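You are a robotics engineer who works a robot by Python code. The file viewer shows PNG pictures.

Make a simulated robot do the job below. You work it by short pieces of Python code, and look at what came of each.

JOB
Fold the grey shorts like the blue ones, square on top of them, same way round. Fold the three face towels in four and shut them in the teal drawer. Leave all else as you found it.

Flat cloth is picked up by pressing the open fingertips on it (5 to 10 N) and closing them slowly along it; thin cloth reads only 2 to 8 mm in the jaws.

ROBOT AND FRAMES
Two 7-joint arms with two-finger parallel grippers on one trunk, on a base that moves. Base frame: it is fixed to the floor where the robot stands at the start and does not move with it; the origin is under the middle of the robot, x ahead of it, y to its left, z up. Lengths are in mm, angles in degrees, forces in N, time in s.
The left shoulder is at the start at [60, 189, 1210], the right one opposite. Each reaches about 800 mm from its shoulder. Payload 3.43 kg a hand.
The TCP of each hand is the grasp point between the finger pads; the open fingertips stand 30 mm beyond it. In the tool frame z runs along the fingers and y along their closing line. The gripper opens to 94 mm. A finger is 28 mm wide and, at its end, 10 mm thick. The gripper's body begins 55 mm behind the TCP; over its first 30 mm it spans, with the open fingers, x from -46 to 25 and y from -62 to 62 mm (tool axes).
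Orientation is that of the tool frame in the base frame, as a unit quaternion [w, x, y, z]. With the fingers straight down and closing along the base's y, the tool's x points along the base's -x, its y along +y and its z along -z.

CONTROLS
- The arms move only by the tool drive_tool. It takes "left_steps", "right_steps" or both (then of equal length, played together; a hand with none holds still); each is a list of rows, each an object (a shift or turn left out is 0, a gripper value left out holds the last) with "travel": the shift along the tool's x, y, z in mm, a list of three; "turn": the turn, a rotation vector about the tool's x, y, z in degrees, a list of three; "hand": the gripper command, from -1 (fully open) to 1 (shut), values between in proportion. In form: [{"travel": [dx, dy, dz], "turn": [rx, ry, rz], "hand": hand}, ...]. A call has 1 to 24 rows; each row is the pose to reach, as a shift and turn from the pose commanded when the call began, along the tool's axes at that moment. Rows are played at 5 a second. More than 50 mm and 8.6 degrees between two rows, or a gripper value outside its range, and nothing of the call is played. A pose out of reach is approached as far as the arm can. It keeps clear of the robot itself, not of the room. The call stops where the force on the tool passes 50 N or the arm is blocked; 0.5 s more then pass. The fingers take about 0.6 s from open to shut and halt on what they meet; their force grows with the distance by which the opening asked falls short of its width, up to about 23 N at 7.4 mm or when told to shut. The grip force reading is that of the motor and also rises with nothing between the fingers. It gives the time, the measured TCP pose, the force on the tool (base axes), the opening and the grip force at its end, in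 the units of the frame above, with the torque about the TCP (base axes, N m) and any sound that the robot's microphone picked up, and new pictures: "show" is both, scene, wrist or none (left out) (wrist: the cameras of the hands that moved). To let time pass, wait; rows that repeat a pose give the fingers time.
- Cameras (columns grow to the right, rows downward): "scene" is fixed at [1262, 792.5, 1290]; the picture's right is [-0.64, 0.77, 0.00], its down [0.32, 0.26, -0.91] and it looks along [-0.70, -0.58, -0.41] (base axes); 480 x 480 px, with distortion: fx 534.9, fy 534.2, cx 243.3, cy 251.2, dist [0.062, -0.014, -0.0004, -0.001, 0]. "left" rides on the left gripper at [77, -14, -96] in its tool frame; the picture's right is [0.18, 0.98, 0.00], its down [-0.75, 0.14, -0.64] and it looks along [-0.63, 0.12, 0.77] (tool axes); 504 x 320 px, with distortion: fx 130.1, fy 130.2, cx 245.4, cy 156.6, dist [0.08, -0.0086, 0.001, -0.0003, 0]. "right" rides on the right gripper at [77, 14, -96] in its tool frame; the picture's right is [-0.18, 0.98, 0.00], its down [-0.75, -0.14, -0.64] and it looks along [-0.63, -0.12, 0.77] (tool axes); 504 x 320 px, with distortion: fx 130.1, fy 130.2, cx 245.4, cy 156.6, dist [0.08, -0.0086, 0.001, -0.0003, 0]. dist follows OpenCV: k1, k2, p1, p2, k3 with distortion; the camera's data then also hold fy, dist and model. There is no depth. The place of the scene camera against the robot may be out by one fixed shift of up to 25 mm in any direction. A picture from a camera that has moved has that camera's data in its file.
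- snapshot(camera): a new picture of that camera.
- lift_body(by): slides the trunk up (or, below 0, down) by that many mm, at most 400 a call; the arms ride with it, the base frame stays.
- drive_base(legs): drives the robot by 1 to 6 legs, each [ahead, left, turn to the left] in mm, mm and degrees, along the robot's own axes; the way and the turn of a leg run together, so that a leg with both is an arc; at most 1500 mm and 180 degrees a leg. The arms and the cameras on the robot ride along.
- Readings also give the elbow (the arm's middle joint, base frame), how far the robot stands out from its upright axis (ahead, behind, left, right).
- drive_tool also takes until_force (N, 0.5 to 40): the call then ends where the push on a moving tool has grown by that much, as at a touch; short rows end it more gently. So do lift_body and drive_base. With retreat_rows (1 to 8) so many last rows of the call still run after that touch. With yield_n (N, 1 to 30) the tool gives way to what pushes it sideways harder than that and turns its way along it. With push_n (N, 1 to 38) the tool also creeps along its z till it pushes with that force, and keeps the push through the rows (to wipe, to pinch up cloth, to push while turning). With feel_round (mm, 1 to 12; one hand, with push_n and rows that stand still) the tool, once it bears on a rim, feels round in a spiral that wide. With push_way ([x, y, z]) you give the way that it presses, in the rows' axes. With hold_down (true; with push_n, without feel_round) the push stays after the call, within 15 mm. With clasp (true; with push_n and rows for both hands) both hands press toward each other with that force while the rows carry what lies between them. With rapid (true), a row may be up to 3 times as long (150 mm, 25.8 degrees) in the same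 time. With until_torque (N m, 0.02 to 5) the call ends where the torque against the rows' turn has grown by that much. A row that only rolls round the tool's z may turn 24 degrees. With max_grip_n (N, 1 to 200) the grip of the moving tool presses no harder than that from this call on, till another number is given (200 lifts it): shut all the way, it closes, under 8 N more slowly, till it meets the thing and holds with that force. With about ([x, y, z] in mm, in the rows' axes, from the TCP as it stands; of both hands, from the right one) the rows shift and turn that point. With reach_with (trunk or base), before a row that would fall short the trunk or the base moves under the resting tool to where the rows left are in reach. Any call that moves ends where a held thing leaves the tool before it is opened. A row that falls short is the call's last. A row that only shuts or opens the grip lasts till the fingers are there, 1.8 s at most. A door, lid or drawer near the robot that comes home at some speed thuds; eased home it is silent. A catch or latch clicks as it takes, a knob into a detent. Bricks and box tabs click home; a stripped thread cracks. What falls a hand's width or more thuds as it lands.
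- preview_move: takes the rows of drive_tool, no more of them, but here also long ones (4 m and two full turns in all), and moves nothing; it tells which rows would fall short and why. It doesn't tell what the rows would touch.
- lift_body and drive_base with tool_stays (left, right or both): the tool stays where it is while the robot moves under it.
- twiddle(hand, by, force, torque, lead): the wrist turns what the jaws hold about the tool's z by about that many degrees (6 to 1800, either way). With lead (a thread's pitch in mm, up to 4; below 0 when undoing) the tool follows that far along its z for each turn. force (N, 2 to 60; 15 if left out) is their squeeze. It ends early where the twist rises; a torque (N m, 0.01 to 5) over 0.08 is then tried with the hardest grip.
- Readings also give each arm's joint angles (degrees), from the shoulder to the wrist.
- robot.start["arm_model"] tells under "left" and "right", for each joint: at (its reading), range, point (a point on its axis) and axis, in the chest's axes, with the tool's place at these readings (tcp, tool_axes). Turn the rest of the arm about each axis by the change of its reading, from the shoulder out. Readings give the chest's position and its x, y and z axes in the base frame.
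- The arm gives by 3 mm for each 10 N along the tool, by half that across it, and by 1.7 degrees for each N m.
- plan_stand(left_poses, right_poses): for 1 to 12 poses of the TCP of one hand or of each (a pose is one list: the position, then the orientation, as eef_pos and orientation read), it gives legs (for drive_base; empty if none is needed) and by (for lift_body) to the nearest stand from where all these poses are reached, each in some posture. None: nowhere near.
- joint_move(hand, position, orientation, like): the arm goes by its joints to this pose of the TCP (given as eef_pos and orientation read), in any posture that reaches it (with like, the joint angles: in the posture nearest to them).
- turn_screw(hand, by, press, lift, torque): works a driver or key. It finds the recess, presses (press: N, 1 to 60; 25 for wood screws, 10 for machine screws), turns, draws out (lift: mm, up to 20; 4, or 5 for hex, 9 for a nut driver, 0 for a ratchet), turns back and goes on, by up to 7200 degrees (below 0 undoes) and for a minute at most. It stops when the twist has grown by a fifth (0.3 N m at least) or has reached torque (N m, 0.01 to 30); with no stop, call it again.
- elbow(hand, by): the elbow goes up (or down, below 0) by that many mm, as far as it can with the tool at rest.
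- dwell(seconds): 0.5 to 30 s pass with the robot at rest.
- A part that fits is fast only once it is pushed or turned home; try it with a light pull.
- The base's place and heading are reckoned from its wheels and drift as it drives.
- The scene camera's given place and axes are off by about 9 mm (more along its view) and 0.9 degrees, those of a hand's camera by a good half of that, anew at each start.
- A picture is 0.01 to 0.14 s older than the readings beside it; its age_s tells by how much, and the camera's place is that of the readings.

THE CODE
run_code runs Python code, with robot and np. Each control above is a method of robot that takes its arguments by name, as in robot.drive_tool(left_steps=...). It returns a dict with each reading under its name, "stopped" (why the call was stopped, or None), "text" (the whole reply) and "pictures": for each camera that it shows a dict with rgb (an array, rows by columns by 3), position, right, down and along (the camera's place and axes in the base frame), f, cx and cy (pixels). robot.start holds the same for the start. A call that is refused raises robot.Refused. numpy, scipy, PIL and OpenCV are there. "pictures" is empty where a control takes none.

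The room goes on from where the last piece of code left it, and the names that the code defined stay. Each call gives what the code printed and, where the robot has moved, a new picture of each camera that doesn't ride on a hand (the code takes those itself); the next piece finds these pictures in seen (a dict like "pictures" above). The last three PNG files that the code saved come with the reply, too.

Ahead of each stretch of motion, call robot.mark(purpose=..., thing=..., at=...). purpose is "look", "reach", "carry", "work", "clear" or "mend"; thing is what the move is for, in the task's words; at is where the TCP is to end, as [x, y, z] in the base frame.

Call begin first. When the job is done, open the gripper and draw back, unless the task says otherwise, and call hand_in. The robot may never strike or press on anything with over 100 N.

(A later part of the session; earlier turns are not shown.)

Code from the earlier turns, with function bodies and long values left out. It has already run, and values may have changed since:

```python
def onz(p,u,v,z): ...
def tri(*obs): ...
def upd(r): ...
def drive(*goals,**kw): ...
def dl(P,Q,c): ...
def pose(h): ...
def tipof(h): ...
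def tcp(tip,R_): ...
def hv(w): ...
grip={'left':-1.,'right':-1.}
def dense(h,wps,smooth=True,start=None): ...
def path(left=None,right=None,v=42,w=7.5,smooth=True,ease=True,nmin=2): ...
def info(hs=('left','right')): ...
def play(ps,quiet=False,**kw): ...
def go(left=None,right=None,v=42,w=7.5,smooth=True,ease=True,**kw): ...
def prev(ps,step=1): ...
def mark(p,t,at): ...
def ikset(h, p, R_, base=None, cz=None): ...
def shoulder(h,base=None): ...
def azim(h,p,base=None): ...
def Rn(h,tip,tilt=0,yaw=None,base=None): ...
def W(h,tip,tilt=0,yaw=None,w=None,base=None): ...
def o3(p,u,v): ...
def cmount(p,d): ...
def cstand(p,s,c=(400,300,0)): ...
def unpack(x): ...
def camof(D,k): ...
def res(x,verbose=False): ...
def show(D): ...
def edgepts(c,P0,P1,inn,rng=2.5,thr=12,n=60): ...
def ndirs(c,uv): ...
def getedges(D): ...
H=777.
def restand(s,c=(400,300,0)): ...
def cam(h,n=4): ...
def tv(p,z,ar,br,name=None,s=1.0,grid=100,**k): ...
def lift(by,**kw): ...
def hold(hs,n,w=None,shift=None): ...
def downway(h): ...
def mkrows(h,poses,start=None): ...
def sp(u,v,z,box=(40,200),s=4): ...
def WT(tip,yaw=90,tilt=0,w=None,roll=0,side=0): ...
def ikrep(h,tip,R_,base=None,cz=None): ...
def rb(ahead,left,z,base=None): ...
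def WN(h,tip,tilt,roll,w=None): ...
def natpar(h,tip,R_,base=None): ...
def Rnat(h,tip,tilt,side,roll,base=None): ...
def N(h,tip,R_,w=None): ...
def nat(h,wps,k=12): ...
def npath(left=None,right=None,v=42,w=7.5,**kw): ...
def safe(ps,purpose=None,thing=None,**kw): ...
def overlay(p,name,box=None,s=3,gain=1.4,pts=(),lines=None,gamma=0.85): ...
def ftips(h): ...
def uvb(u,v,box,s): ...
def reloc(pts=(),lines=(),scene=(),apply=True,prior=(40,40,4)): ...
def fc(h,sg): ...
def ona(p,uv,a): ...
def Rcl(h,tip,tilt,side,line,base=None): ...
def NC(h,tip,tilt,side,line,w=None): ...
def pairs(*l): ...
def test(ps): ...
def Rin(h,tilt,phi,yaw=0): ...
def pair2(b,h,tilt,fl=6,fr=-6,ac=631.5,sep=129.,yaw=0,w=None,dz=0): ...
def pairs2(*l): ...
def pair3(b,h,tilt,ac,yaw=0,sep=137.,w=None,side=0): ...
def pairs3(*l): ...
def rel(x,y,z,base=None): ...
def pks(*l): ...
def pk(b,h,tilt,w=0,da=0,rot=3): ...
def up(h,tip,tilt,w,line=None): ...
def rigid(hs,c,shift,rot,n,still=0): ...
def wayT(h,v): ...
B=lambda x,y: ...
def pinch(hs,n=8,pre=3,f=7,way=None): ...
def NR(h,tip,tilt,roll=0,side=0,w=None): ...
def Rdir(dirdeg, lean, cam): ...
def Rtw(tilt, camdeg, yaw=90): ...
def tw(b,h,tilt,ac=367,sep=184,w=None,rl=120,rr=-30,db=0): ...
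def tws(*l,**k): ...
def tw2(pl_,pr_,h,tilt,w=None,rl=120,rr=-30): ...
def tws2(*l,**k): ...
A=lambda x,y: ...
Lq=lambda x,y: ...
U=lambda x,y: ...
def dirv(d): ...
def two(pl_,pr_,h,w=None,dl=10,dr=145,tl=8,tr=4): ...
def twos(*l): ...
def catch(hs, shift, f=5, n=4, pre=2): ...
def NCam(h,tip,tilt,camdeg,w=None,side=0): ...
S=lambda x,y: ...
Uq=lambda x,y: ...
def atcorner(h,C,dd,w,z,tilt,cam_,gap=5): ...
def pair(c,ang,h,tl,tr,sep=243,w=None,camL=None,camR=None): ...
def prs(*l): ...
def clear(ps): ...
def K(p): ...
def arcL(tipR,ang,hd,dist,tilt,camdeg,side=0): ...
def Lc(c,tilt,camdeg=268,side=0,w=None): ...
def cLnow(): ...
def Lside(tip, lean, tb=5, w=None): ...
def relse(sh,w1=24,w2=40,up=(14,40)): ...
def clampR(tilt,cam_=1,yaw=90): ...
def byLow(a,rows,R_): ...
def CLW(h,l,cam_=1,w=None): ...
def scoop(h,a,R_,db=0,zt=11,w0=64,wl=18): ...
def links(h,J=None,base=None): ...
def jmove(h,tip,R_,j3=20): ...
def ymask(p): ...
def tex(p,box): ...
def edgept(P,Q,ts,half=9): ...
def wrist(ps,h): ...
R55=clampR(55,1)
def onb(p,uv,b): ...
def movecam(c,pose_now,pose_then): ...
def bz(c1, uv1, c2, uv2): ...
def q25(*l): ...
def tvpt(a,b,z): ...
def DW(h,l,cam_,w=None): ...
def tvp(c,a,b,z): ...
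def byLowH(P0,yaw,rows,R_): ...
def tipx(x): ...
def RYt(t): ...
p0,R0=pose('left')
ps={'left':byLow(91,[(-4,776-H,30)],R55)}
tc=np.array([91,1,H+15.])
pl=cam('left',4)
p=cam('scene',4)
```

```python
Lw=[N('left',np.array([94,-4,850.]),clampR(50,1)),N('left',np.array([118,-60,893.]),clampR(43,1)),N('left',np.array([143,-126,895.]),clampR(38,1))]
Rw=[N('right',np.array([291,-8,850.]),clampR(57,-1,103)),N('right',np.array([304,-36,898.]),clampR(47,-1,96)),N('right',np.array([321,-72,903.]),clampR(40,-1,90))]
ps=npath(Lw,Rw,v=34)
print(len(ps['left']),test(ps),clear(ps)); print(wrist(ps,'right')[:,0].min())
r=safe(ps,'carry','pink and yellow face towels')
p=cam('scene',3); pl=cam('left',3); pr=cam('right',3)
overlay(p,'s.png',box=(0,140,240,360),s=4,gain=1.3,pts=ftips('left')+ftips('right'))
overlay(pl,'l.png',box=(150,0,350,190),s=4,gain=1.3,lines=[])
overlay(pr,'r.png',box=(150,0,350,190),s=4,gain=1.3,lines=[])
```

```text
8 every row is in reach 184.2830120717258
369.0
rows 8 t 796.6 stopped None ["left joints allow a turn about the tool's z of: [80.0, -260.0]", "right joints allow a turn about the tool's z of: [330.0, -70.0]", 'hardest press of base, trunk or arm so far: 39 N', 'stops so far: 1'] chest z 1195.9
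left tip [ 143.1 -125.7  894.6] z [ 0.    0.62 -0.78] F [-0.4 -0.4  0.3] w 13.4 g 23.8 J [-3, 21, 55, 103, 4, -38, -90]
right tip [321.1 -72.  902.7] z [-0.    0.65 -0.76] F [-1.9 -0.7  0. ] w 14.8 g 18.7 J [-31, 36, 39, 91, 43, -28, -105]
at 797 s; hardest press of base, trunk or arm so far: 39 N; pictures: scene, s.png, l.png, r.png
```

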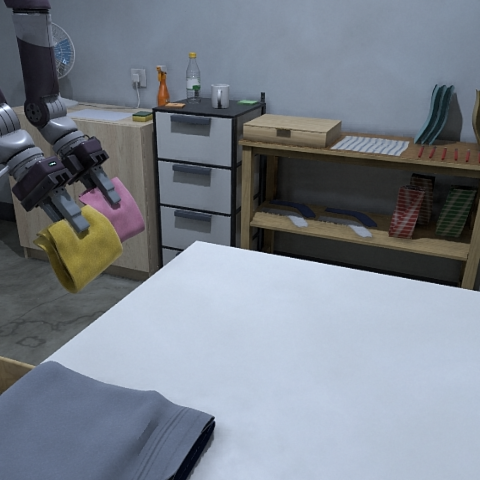

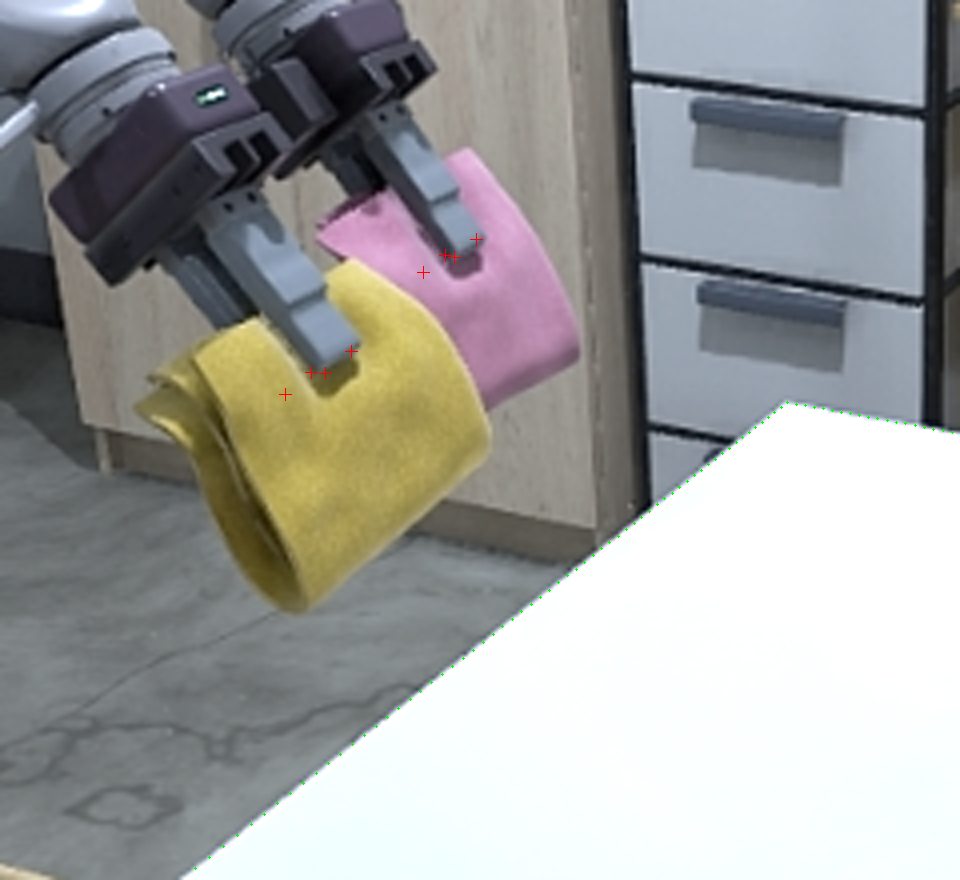

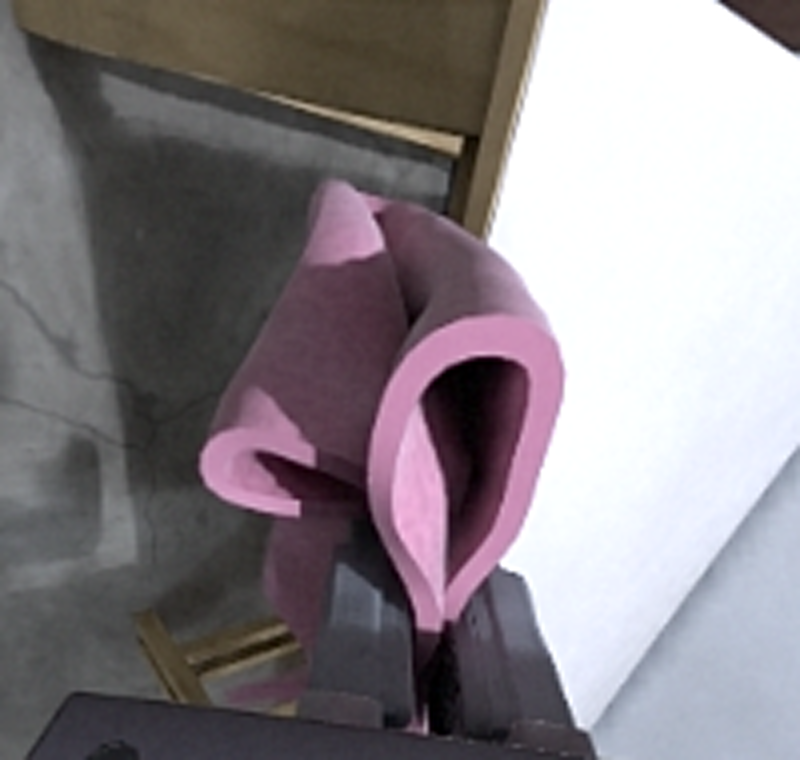

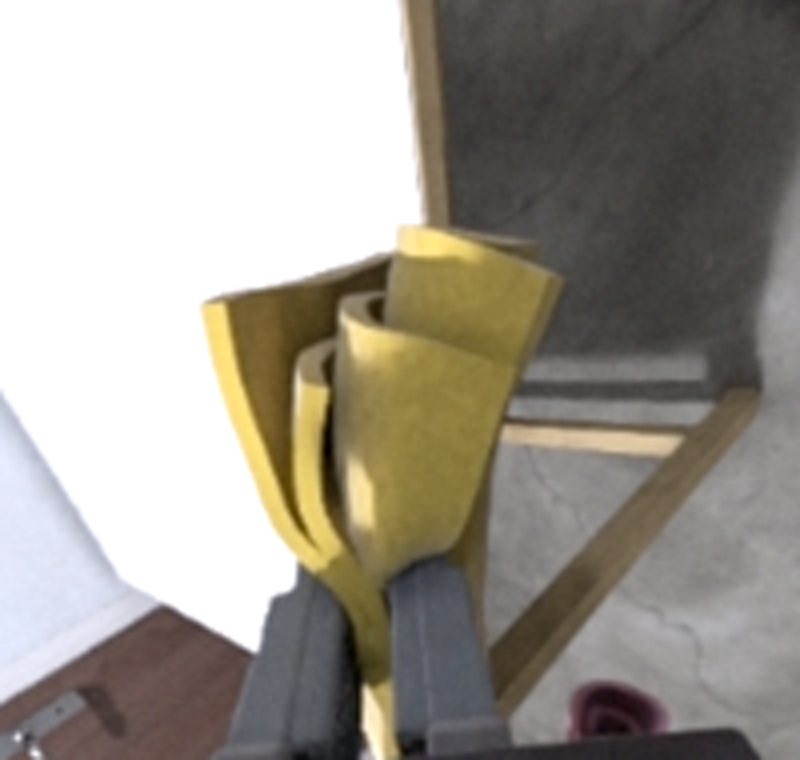

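```python
mark('carry','pink and yellow face towels',(778,-92,925))
r=drive((773,-591,90))
info()
p=cam('scene',3); pl=cam('left',6); pr=cam('right',6)
overlay(pl,'l.png',s=2.5,gain=1.3,pts=[(514,-225,694),(514,-100,694),(514,0,762),(863,-225,694)])
overlay(pr,'r.png',s=2.5,gain=1.3,pts=[(624,-294,715),(763,-294,715),(868,-234,688),(868,0,688)])
```

```text
legs [[ 4.000e-01 -4.556e+02 -1.000e-01]] stopped None base [ 775.6 -597.1   89.2]
left tip [ 606.7 -128.6  894.3] z [ 0.01  0.62 -0.79] F [-0.5 -0.3  0.4] w 13.4 g 23.0 J [-3, 21, 55, 103, 3, -37, -90]
right tip [785.8 -76.7 902.4] z [ 0.    0.65 -0.76] F [-1.6 -0.8 -0.1] w 14.8 g 18.5 J [-31, 35, 39, 91, 43, -29, -105]
at 800 s; hardest press of base, trunk or arm so far: 39 N; pictures: scene, l.png, r.png
```

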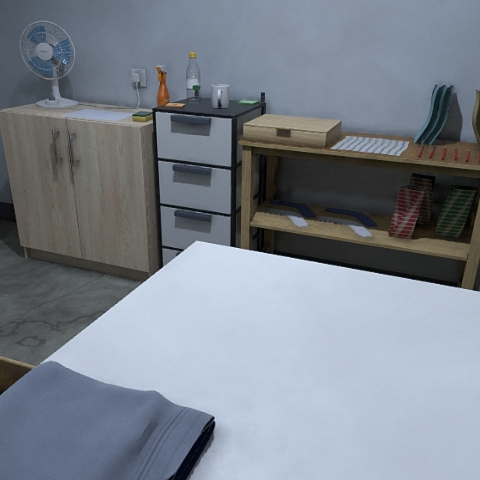

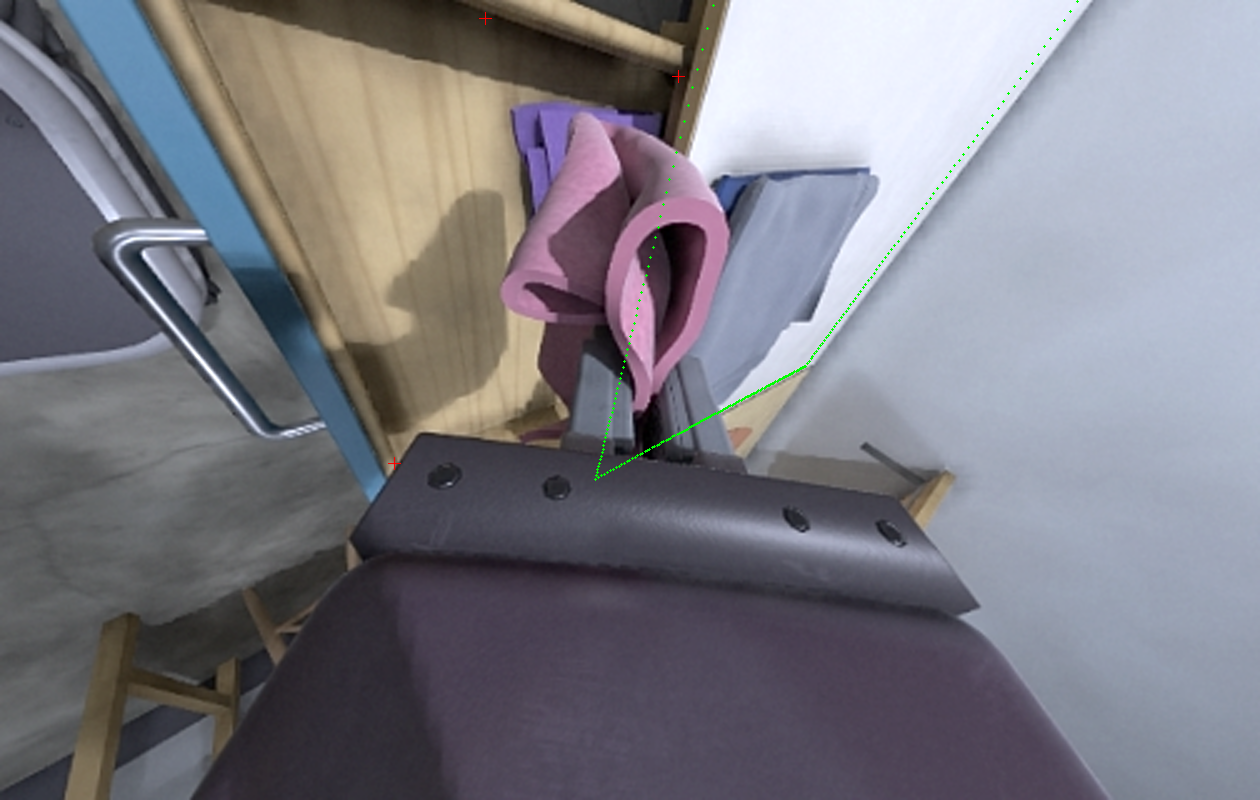

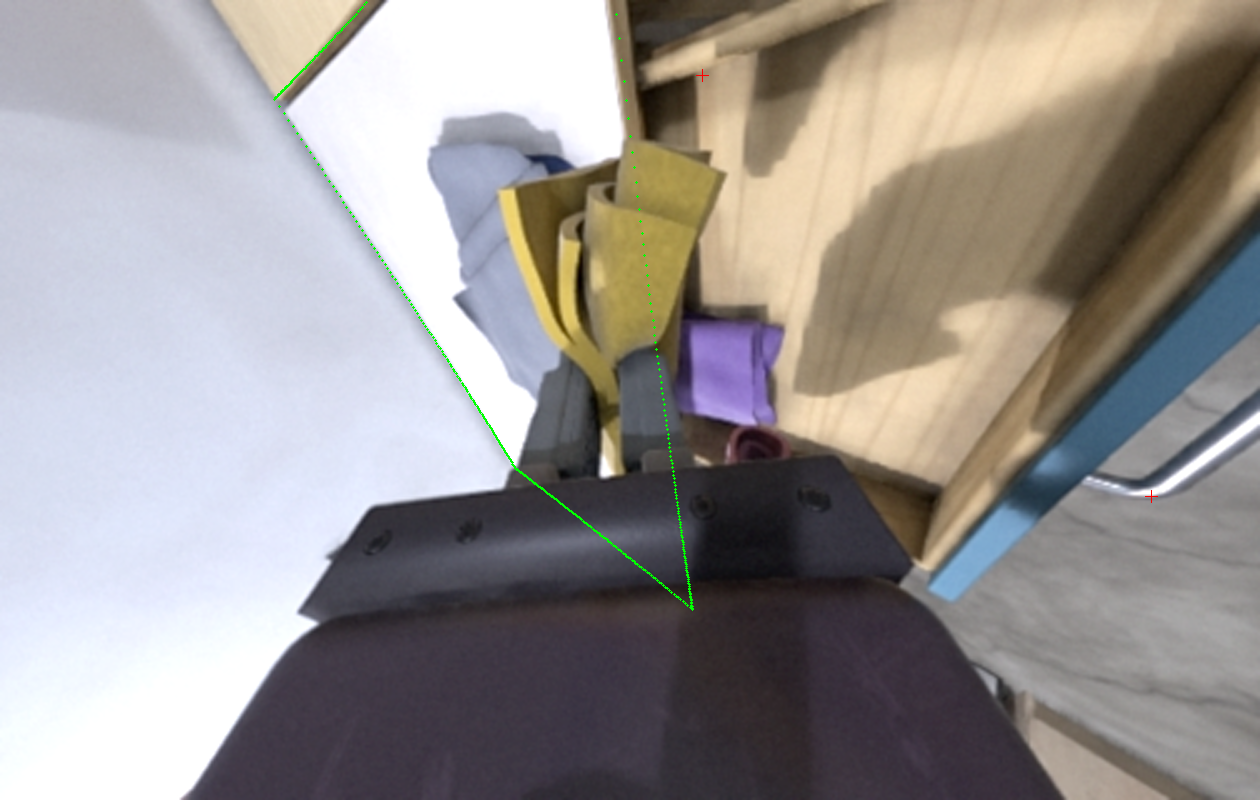

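```python
tv(pl,694,(480,900),(-290,60),'t.png',s=2.2,grid=50,gain=1.4)
tv(pr,688,(480,900),(-290,60),'t2.png',s=2.2,grid=50,gain=1.4)
print(pl['position'].round(),pr['position'].round())
print('L wall top inner',onz(pl,*q25((600,47))[0],762).round(),'front inner top',onz(pl,*q25((250,190))[0],755).round())
print('R wall top inner',onz(pr,*q25((700,58))[0],755).round(),'table edge',onz(pr,*q25((613,60))[0],777).round(),'handle',onz(pr,*q25((1150,488))[0],714).round())
```

```text
[ 531. -221.  982.] [ 862. -171.  989.]
L wall top inner [514. -65. 762.] front inner top [ 592. -232.  755.]
R wall top inner [874. -37. 755.] table edge [883.   6. 777.] handle [ 629. -292.  714.]
at 800 s; hardest press of base, trunk or arm so far: 39 N; pictures: t.png, t2.png
```

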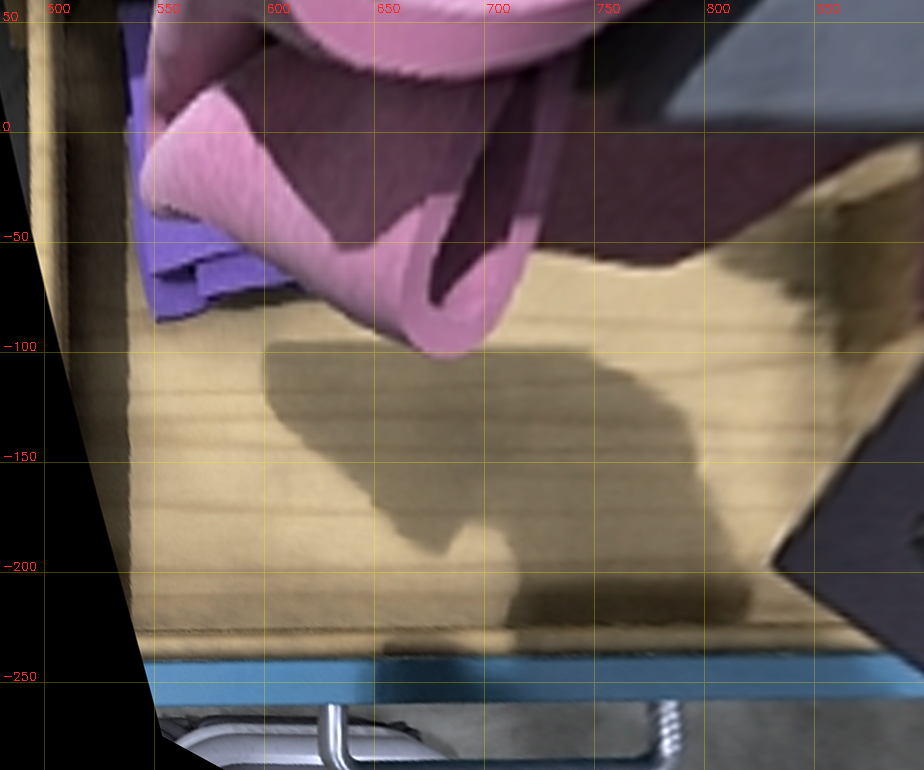

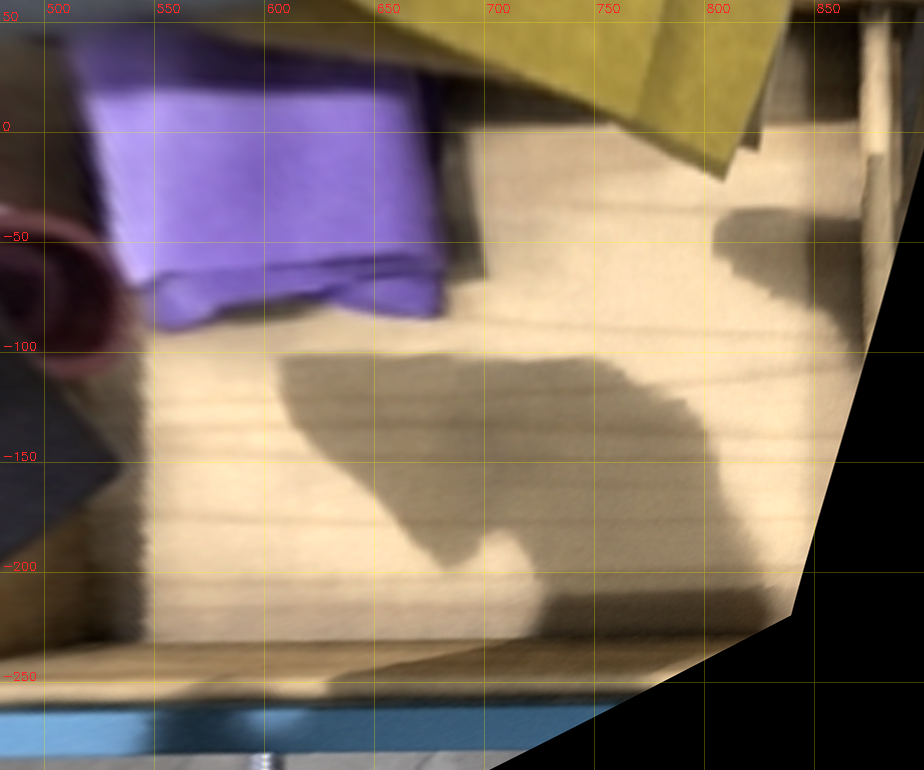

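```python
Lw=DW('left',[(601,-127,840,37),(600,-128,792,35),(600,-148,750,25),(600,-167,714,14)],1)
Rw=DW('right',[(782,-63,846,40),(781,-61,798,39),(781,-80,748,35),(781,-99,708,31)],-1)
ps=npath(Lw,Rw,v=28)
print(len(ps['left']),test(ps),clear(ps))
for h in ps:
    for x in ps[h][::2]+ps[h][-1:]: print(h,tipx(x).round(),ikrep(h,tipx(x),x[1]),'body low',[(x[0]+x[1].apply([0,y,-55])).round().tolist() for y in (-62,62)])
```

```text
9 every row is in reach 183.94936469920503
left [ 605. -128.  882.] j1 -3 j2 -3..69 j5 -6..-3 j6 -51..-21 j7 89..93 body low [[604.0, -229.0, 911.0], [605.0, -132.0, 987.0]]
left [ 601. -127.  835.] j1 -2 j2 10..78 j5 -4..-2 j6 -53..-24 j7 89..92 body low [[601.0, -228.0, 865.0], [601.0, -128.0, 940.0]]
left [ 600. -129.  786.] j1 -2 j2 24..87 j5 -4..-2 j6 -51..-24 j7 89..91 body low [[600.0, -228.0, 821.0], [600.0, -126.0, 891.0]]
left [ 600. -150.  746.] j1 -2 j2 30..90 j5 -6..-2 j6 -38..-10 j7 89..93 body low [[600.0, -241.0, 799.0], [600.0, -128.0, 849.0]]
left [ 600. -167.  714.] j1 -1 j2 39..93 j5 -90..11 j6 -23..3 j7 77..178 body low [[600.0, -248.0, 781.0], [600.0, -127.0, 811.0]]
left [ 600. -167.  714.] j1 -1 j2 39..93 j5 -90..11 j6 -23..3 j7 77..178 body low [[600.0, -248.0, 781.0], [600.0, -127.0, 811.0]]
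right [785. -72. 889.] j1 -31 j2 15..72 j5 36..82 j6 -34..-19 j7 -147..-97 body low [[785.0, -80.0, 994.0], [784.0, -175.0, 914.0]]
right [782. -63. 841.] j1 -30 j2 28..80 j5 34..81 j6 -34..-19 j7 -147..-96 body low [[782.0, -70.0, 946.0], [782.0, -165.0, 866.0]]
right [781. -62. 791.] j1 -30 j2 44..88 j5 33..64 j6 -34..-20 j7 -129..-95 body low [[781.0, -66.0, 896.0], [781.0, -163.0, 818.0]]
right [781. -82. 743.] j1 -30 j2 52..94 j5 32..67 j6 -31..-18 j7 -130..-93 body low [[781.0, -79.0, 849.0], [781.0, -181.0, 778.0]]
right [781. -99. 708.] j1 -31 j2 60..99 j5 33..67 j6 -29..-16 j7 -130..-93 body low [[781.0, -90.0, 813.0], [781.0, -196.0, 749.0]]
right [781. -99. 708.] j1 -31 j2 60..99 j5 33..67 j6 -29..-16 j7 -130..-93 body low [[781.0, -90.0, 813.0], [781.0, -196.0, 749.0]]
at 800 s; hardest press of base, trunk or arm so far: 39 N; pictures: scene
```

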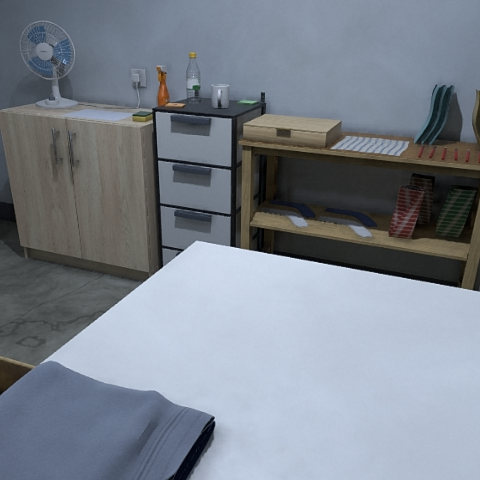

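```python
r=safe(ps,'carry','pink and yellow face towels')
pl=cam('left',6); pr=cam('right',6)
overlay(pl,'l.png',s=2.5,gain=1.4,lines=[])
overlay(pr,'r.png',s=2.5,gain=1.3,lines=[])
```

```text
rows 9 t 802.6 stopped None ["left joints allow a turn about the tool's z of: [80.0, -260.0]", "right joints allow a turn about the tool's z of: [340.0, -70.0]", 'hardest press of base, trunk or arm so far: 39 N', 'stops so far: 1'] chest z 1195.9
left tip [ 599.9 -167.8  714. ] z [ 0.    0.24 -0.97] F [-0.1 -0.6  1. ] w 13.4 g 22.9 J [-2, 56, 49, 77, 2, -15, -90]
right tip [780.1 -99.2 708.5] z [ 0.    0.51 -0.86] F [-1.3 -0.4  0.9] w 14.7 g 18.7 J [-31, 70, 36, 66, 40, -24, -101]
at 803 s; hardest press of base, trunk or arm so far: 39 N; pictures: scene, l.png, r.png
```

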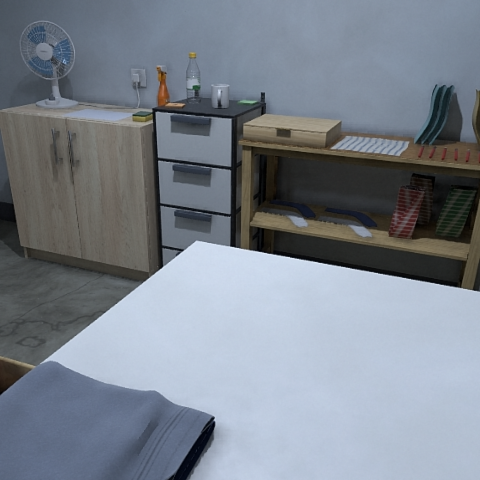

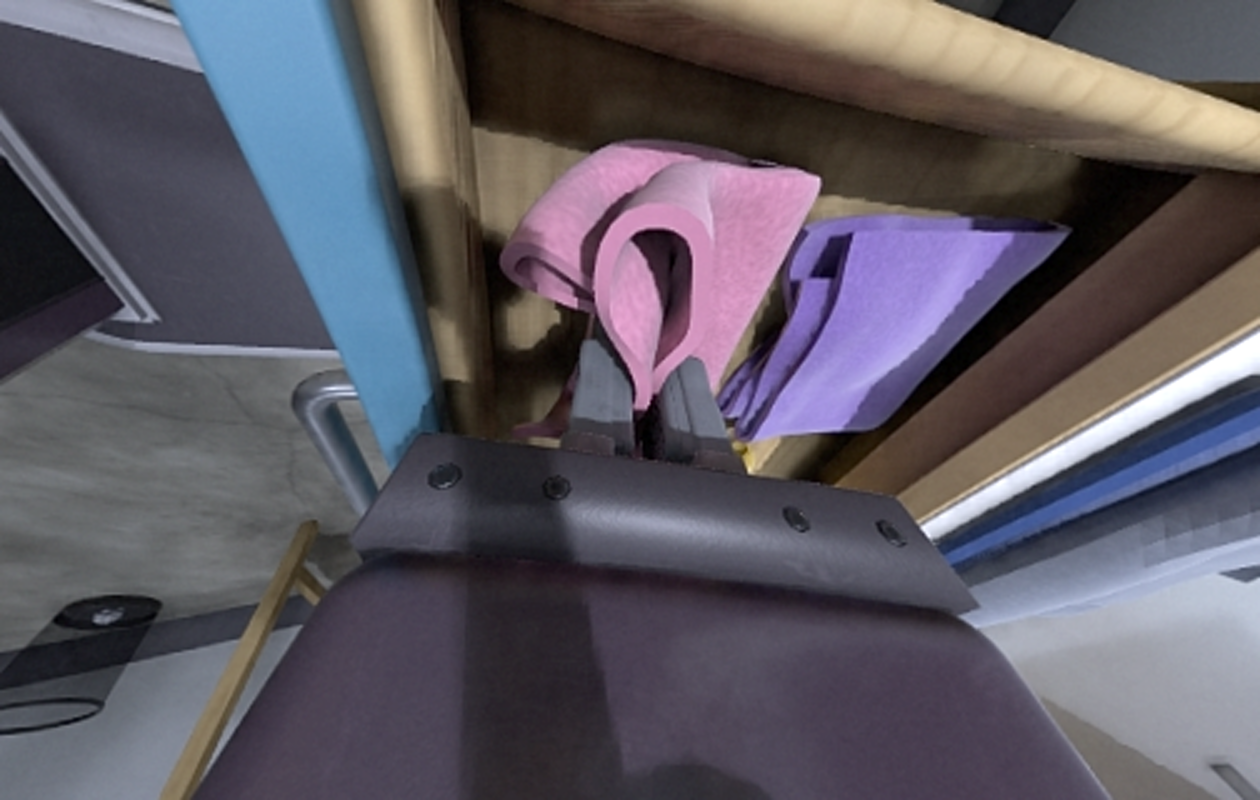

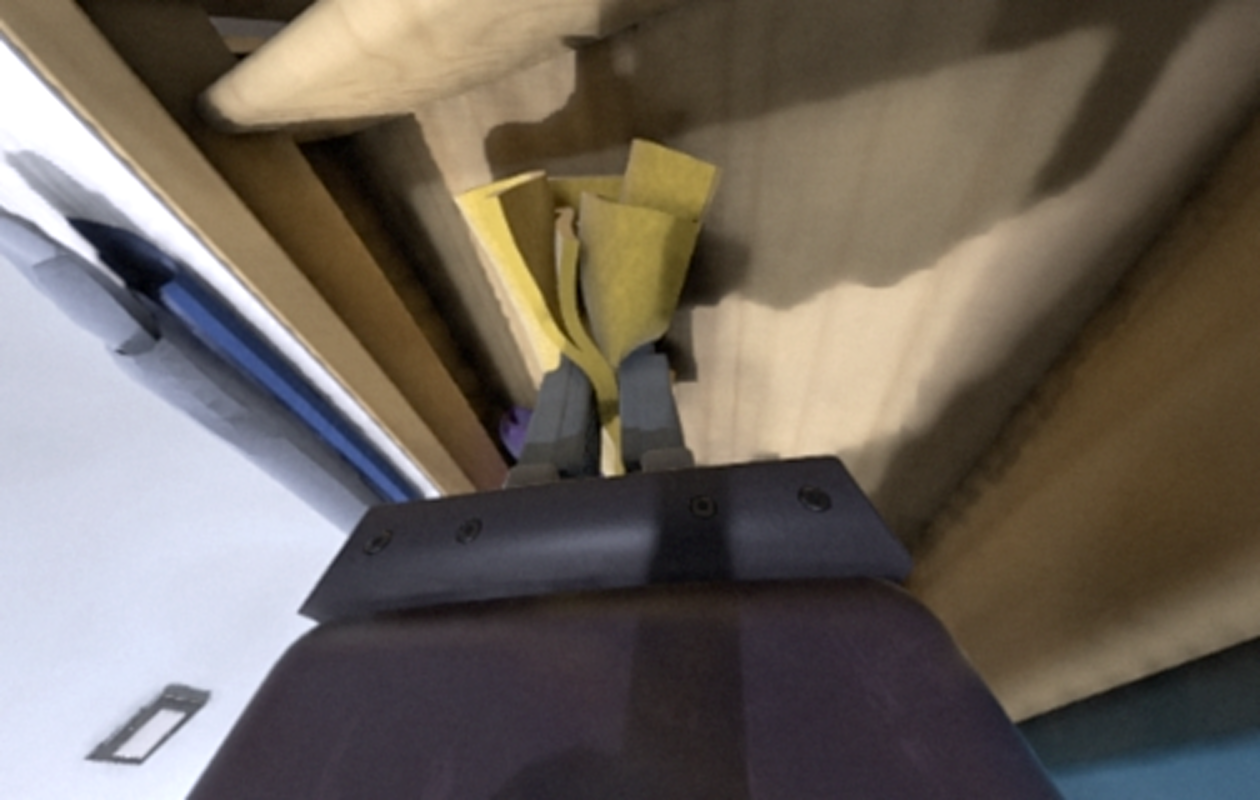

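```python
print('pink fold',[onz(pl,*q25((820,180))[0],z).round().tolist() for z in (708,716)],'purple end',onz(pl,*q25((792,255))[0],700).round())
def LR(a,rows,cam_): return [byLow(a,[(b,z-H,w_)],clampR(t,cam_))[0] for b,z,w_,t in rows]
psL=LR(600,[(-165,711,13.4,14),(-171,709,28,12),(-185,709,44,9),(-197,711,56,6),(-199,728,62,6),(-199,760,66,7),(-200,795,68,12),(-204,830,68,18),(-208,850,68,23)],1)
psL[0]=(psL[0][0],psL[0][1],1.0)
psR=LR(781,[(-108,702,28,31),(-124,701,36,29),(-143,702,42,26),(-161,705,48,23),(-175,722,52,22),(-184,756,56,24),(-188,795,58,28),(-188,832,60,32),(-186,856,60,35)],-1)
ps={'left':psL,'right':psR}
print(test(ps),clear(ps))
r=safe(ps,'clear','pink and yellow face towels')
pl=cam('left',8); pr=cam('right',8)
overlay(pl,'l.png',box=(80,0,400,220),s=3.5,gain=1.4,lines=[])
overlay(pr,'r.png',box=(130,0,450,220),s=3.5,gain=1.3,lines=[])
tv(pr,708,(480,900),(-290,60),'t.png',s=2.2,grid=50,gain=1.3)
```

```text
pink fold [[532.0, -106.0, 708.0], [532.0, -113.0, 716.0]] purple end [560. -92. 700.]
every row is in reach 181.00418048051992
rows 9 t 805.5 stopped None ["left joints allow a turn about the tool's z of: [80.0, -260.0]", "right joints allow a turn about the tool's z of: [300.0, -80.0]", 'hardest press of base, trunk or arm so far: 39 N', 'stops so far: 1'] chest z 1195.9
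left tip [ 599.5 -176.8  863.5] z [-0.01  0.39 -0.92] F [-0.1 -0.4  0.7] w 68.6 g 0.1 J [-2, 24, 50, 105, 4, -22, -91]
right tip [ 781.7 -161.8  872.7] z [-0.01  0.57 -0.82] F [-1.3 -0.9  0.6] w 59.7 g 0.0 J [-38, 32, 44, 99, 40, -31, -95]
at 806 s; hardest press of base, trunk or arm so far: 39 N; pictures: scene, l.png, r.png, t.png
```

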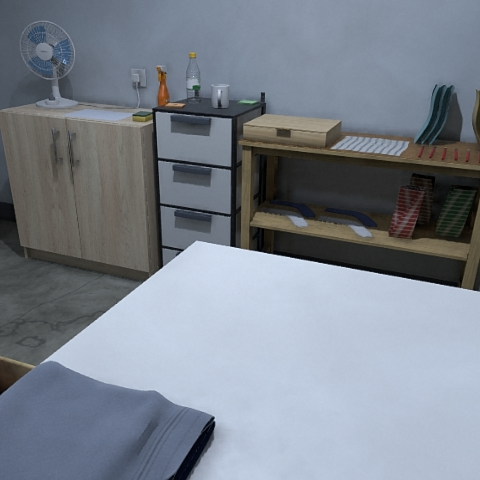

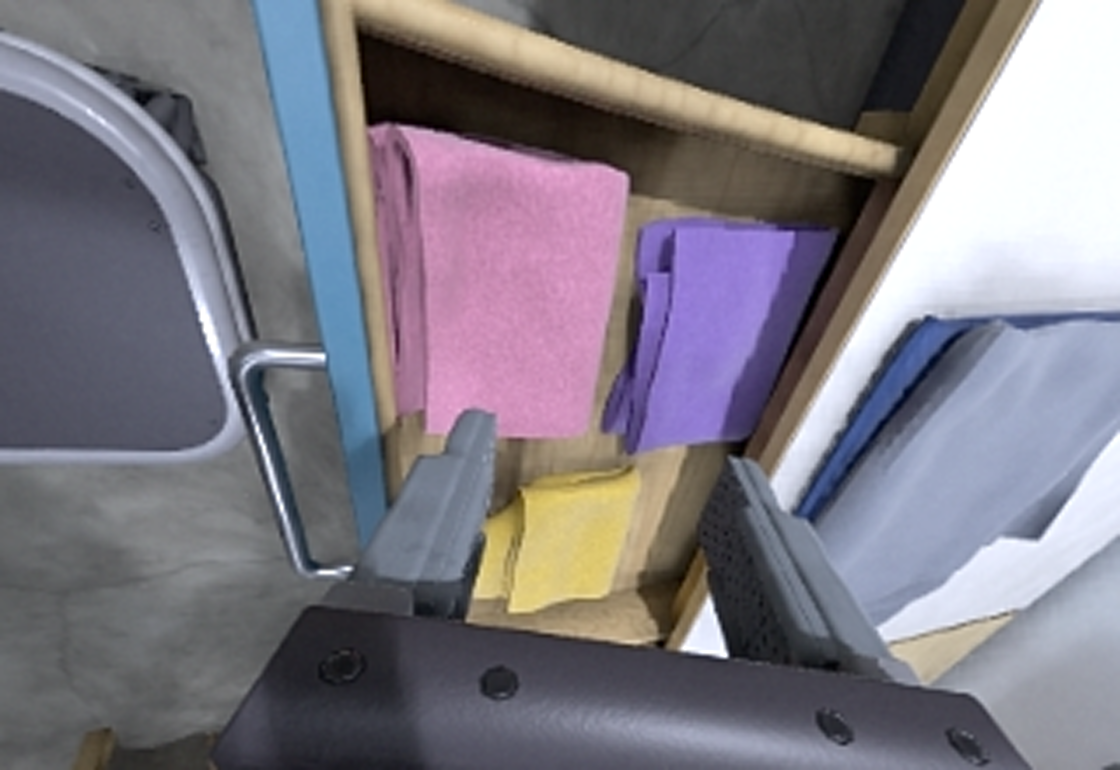

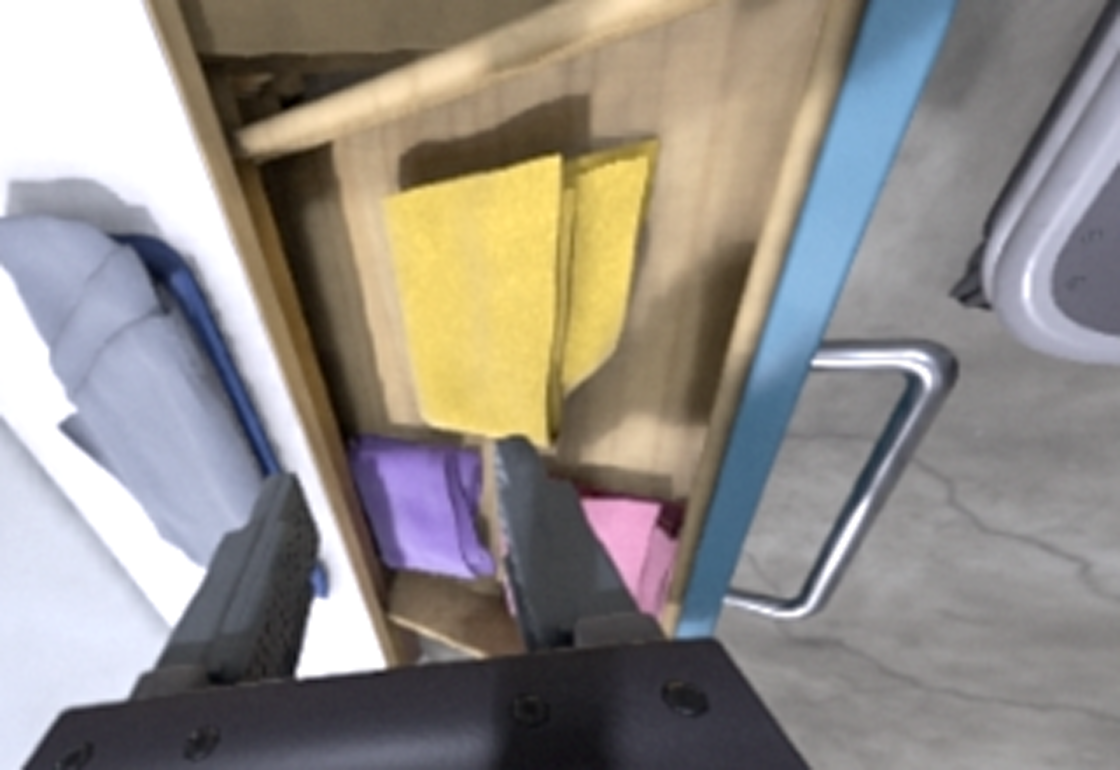

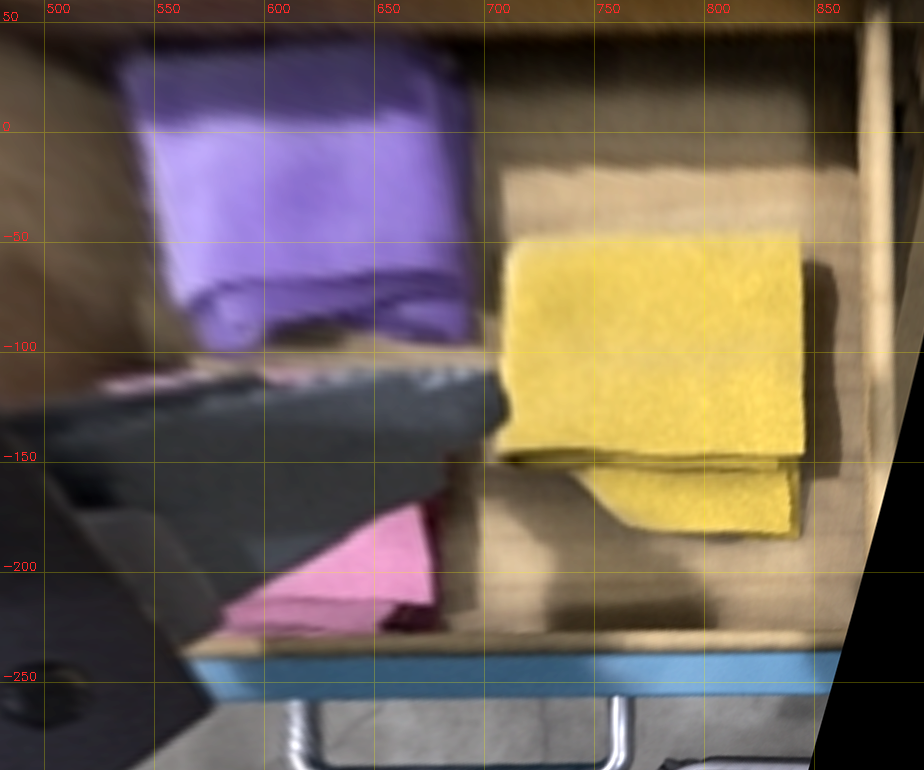

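```python
pl=cam('left',16); pr=cam('right',16); pl_h=pl; pr_h=pr
overlay(pl,'l.png',box=(205,120,275,185),s=14,gain=1.3,lines=[],gamma=1.0)
overlay(pr,'r.png',box=(230,25,330,140),s=9,gain=1.3,lines=[],gamma=1.0)
overlay(pl,'l2.png',box=(170,25,330,140),s=6,gain=1.5,lines=[],gamma=0.9)
print(pl['position'].round(),pr['position'].round())
```

```text
[ 525. -244.  973.] [ 859. -246.  968.]
at 806 s; hardest press of base, trunk or arm so far: 39 N; pictures: l.png, r.png, l2.png
```

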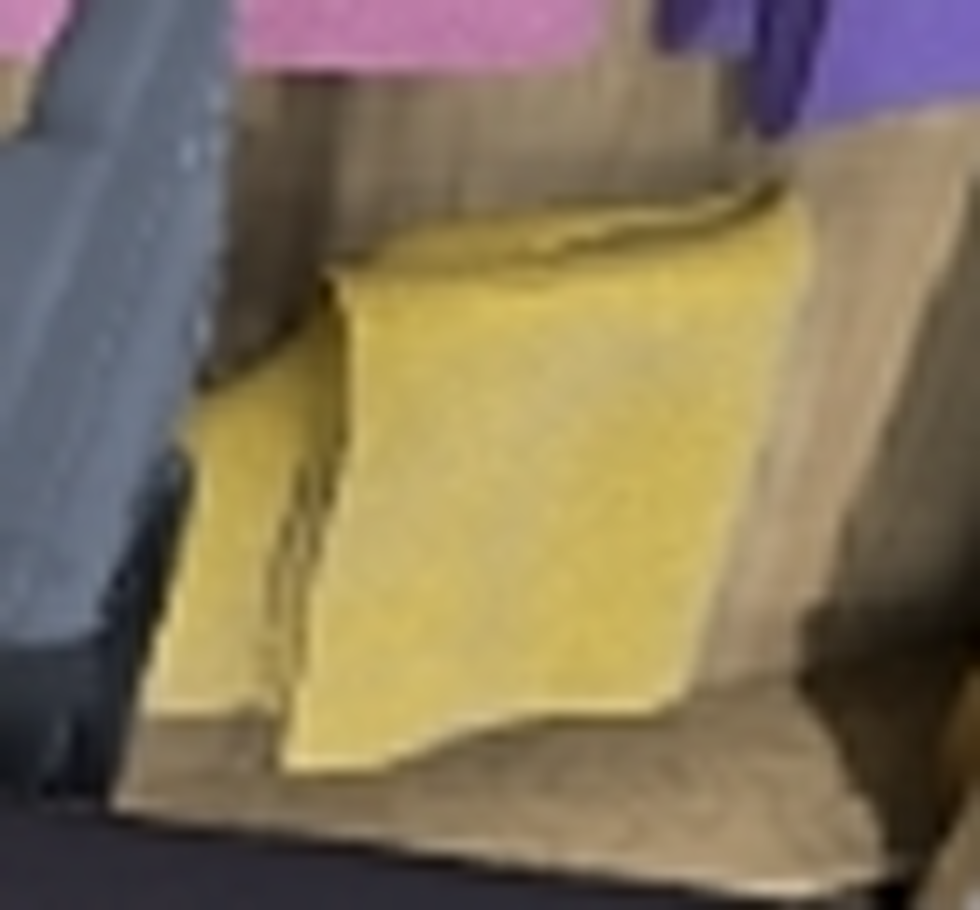

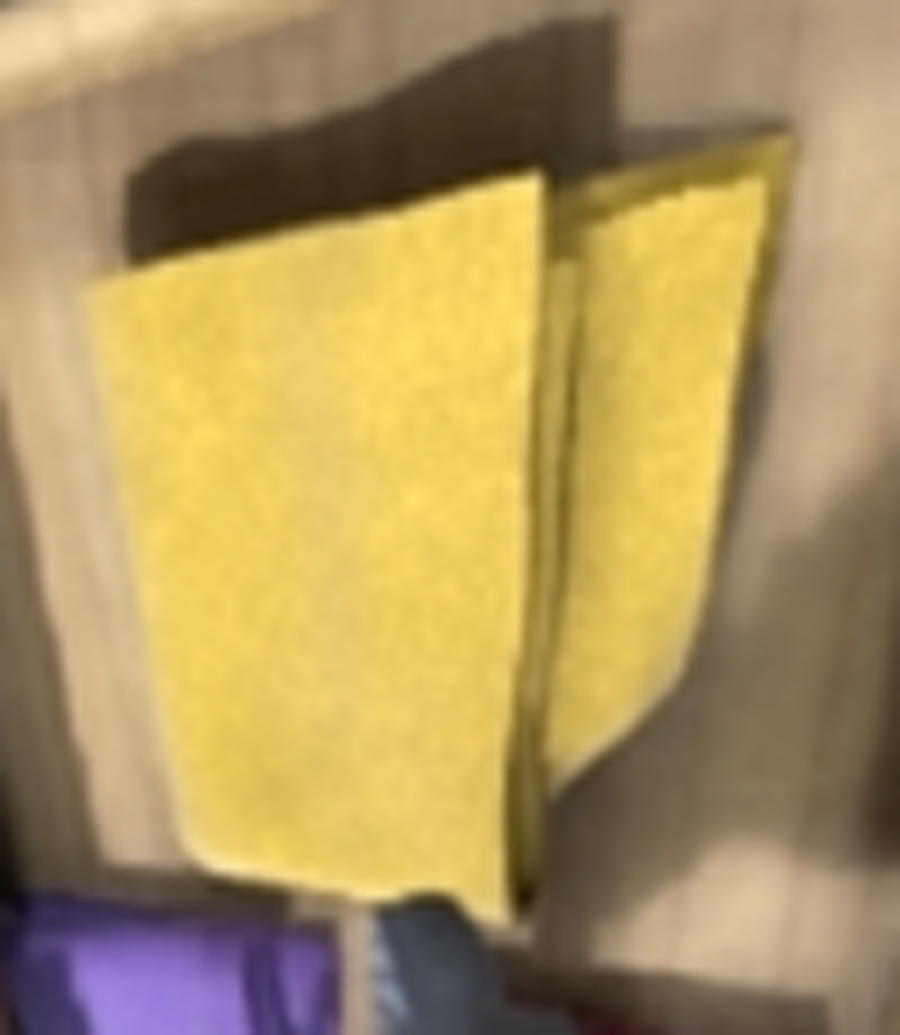

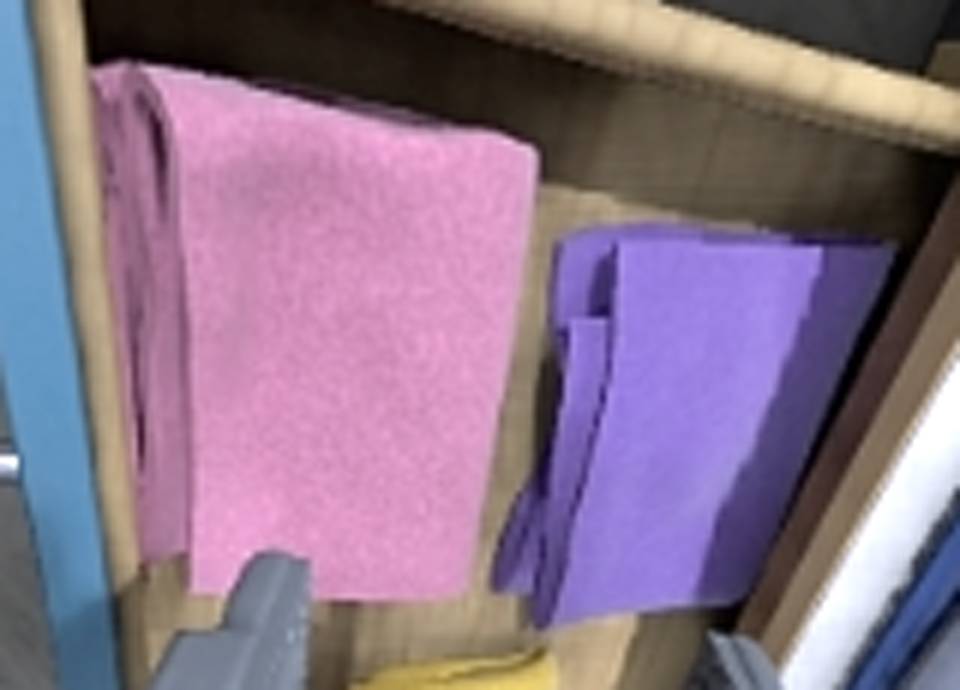

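```python
plS=dict(pl); plS['position']=np.array(pl['position'])+[6,-4,-6]
b1=(205,120,275,185); b2=(230,25,330,140)
for nm,u1,u2 in [('top +a',(283,768),(543,172)),('top -a',(328,272),(517,918)),('fold +a',(685,700),(85,293)),('fold -a',(795,200),(195,860)),('low +a',(140,715),(765,180)),('kink',(185,430),(685,680))]:
    print(nm,tri((plS,)+uvb(*u1,b1,14),(pr,)+uvb(*u2,b2,9)))
b3=(170,25,330,140); b4=(130,0,450,220)
for nm,u1,u2 in [('purple top +a',(548,628),(448,452)),('purple low +a',(495,588),(487,450)),('purple top -a',(618,241),(470,575)),('purple low -a',(557,245),(493,573)),('pink top +a',(192,595),(659,503)),('pink 3rd',(145,562),(676,541))]:
    print(nm,tri((plS,)+uvb(*u1,b3,6),(pr,)+uvb(*u2,b4,3.5)))
tv(plS,710,(480,900),(-290,60),'t.png',s=2.2,grid=50,gain=1.4)
```

```text
top +a (array([ 845.3, -146.5,  708.4]), [0.1, 0.1])
top -a (array([ 709.8, -150.5,  711.7]), [1.4, 1.4])
fold +a (array([841.9, -47.4, 711.2]), [0.9, 0.9])
fold -a (array([708.3, -48.1, 699.3]), [2.1, 2.1])
low +a (array([ 837.1, -176.6,  693.1]), [1.1, 1.1])
kink (array([ 758.1, -172.6,  691.8]), [2.8, 2.8])
purple top +a (array([687.7, -64.5, 706.3]), [2.3, 2.3])
purple low +a (array([680. , -84. , 683.8]), [3.7, 3.7])
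purple top -a (array([553.1, -71.6, 699. ]), [2.4, 2.4])
purple low -a (array([557.4, -91.3, 692.4]), [1.0, 1.0])
pink top +a (array([ 673.3, -212. ,  702.7]), [1.0, 1.0])
pink 3rd (array([ 656. , -226.8,  713.5]), [0.4, 0.4])
at 806 s; hardest press of base, trunk or arm so far: 39 N; pictures: t.png
```

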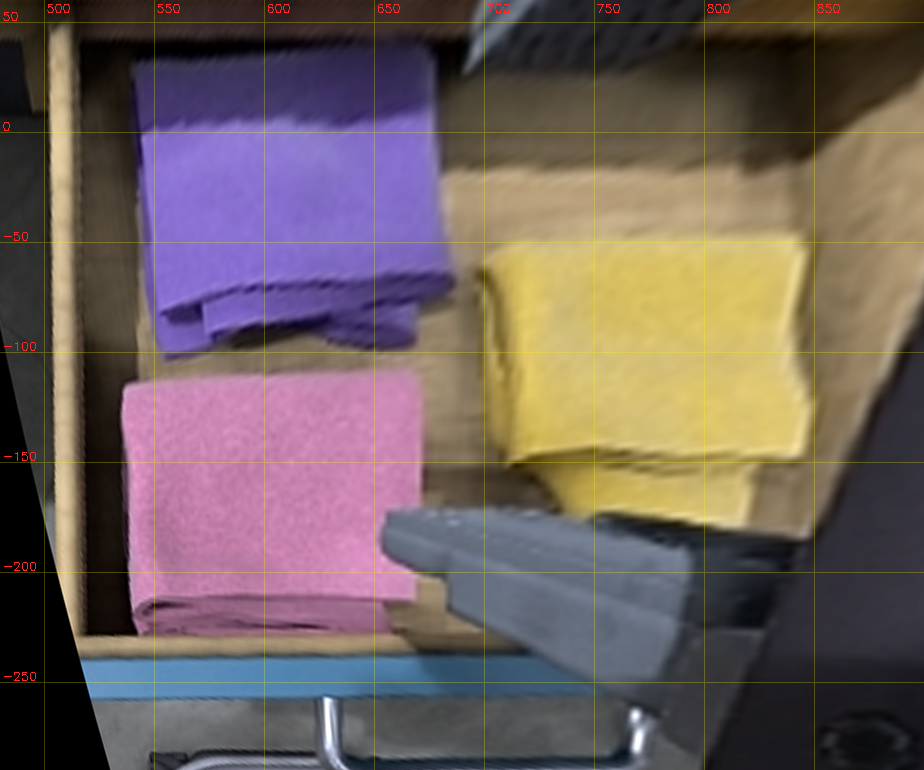

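```python
R30=clampR(30,-1)
ps=npath(None,[N('right',np.array([782,-85,790.]),clampR(33,-1),10),N('right',np.array([782,-56,722.]),R30,0)],v=36)
print(len(ps['right']),test(ps))
r=safe(ps,'mend','yellow face towel')
pl=cam('left',6); pr=cam('right',6)
overlay(pl,'l.png',box=(205,110,295,190),s=10,gain=1.3,lines=[],gamma=1.0)
overlay(pr,'r.png',box=(150,20,400,200),s=4,gain=1.3,lines=[],gamma=1.0)
```

```text
7 every row is in reach
rows 7 t 807.3 stopped None ["right joints allow a turn about the tool's z of: [360.0, -60.0]", 'hardest press of base, trunk or arm so far: 39 N', 'stops so far: 1'] chest z 1195.9
right tip [782.4 -54.5 722.8] z [ 0.    0.51 -0.86] F [-1.6 -0.9  0.7] w 0.0 g 16.7 J [-28, 74, 26, 65, 48, -18, -112]
at 807 s; hardest press of base, trunk or arm so far: 39 N; pictures: scene, l.png, r.png
```

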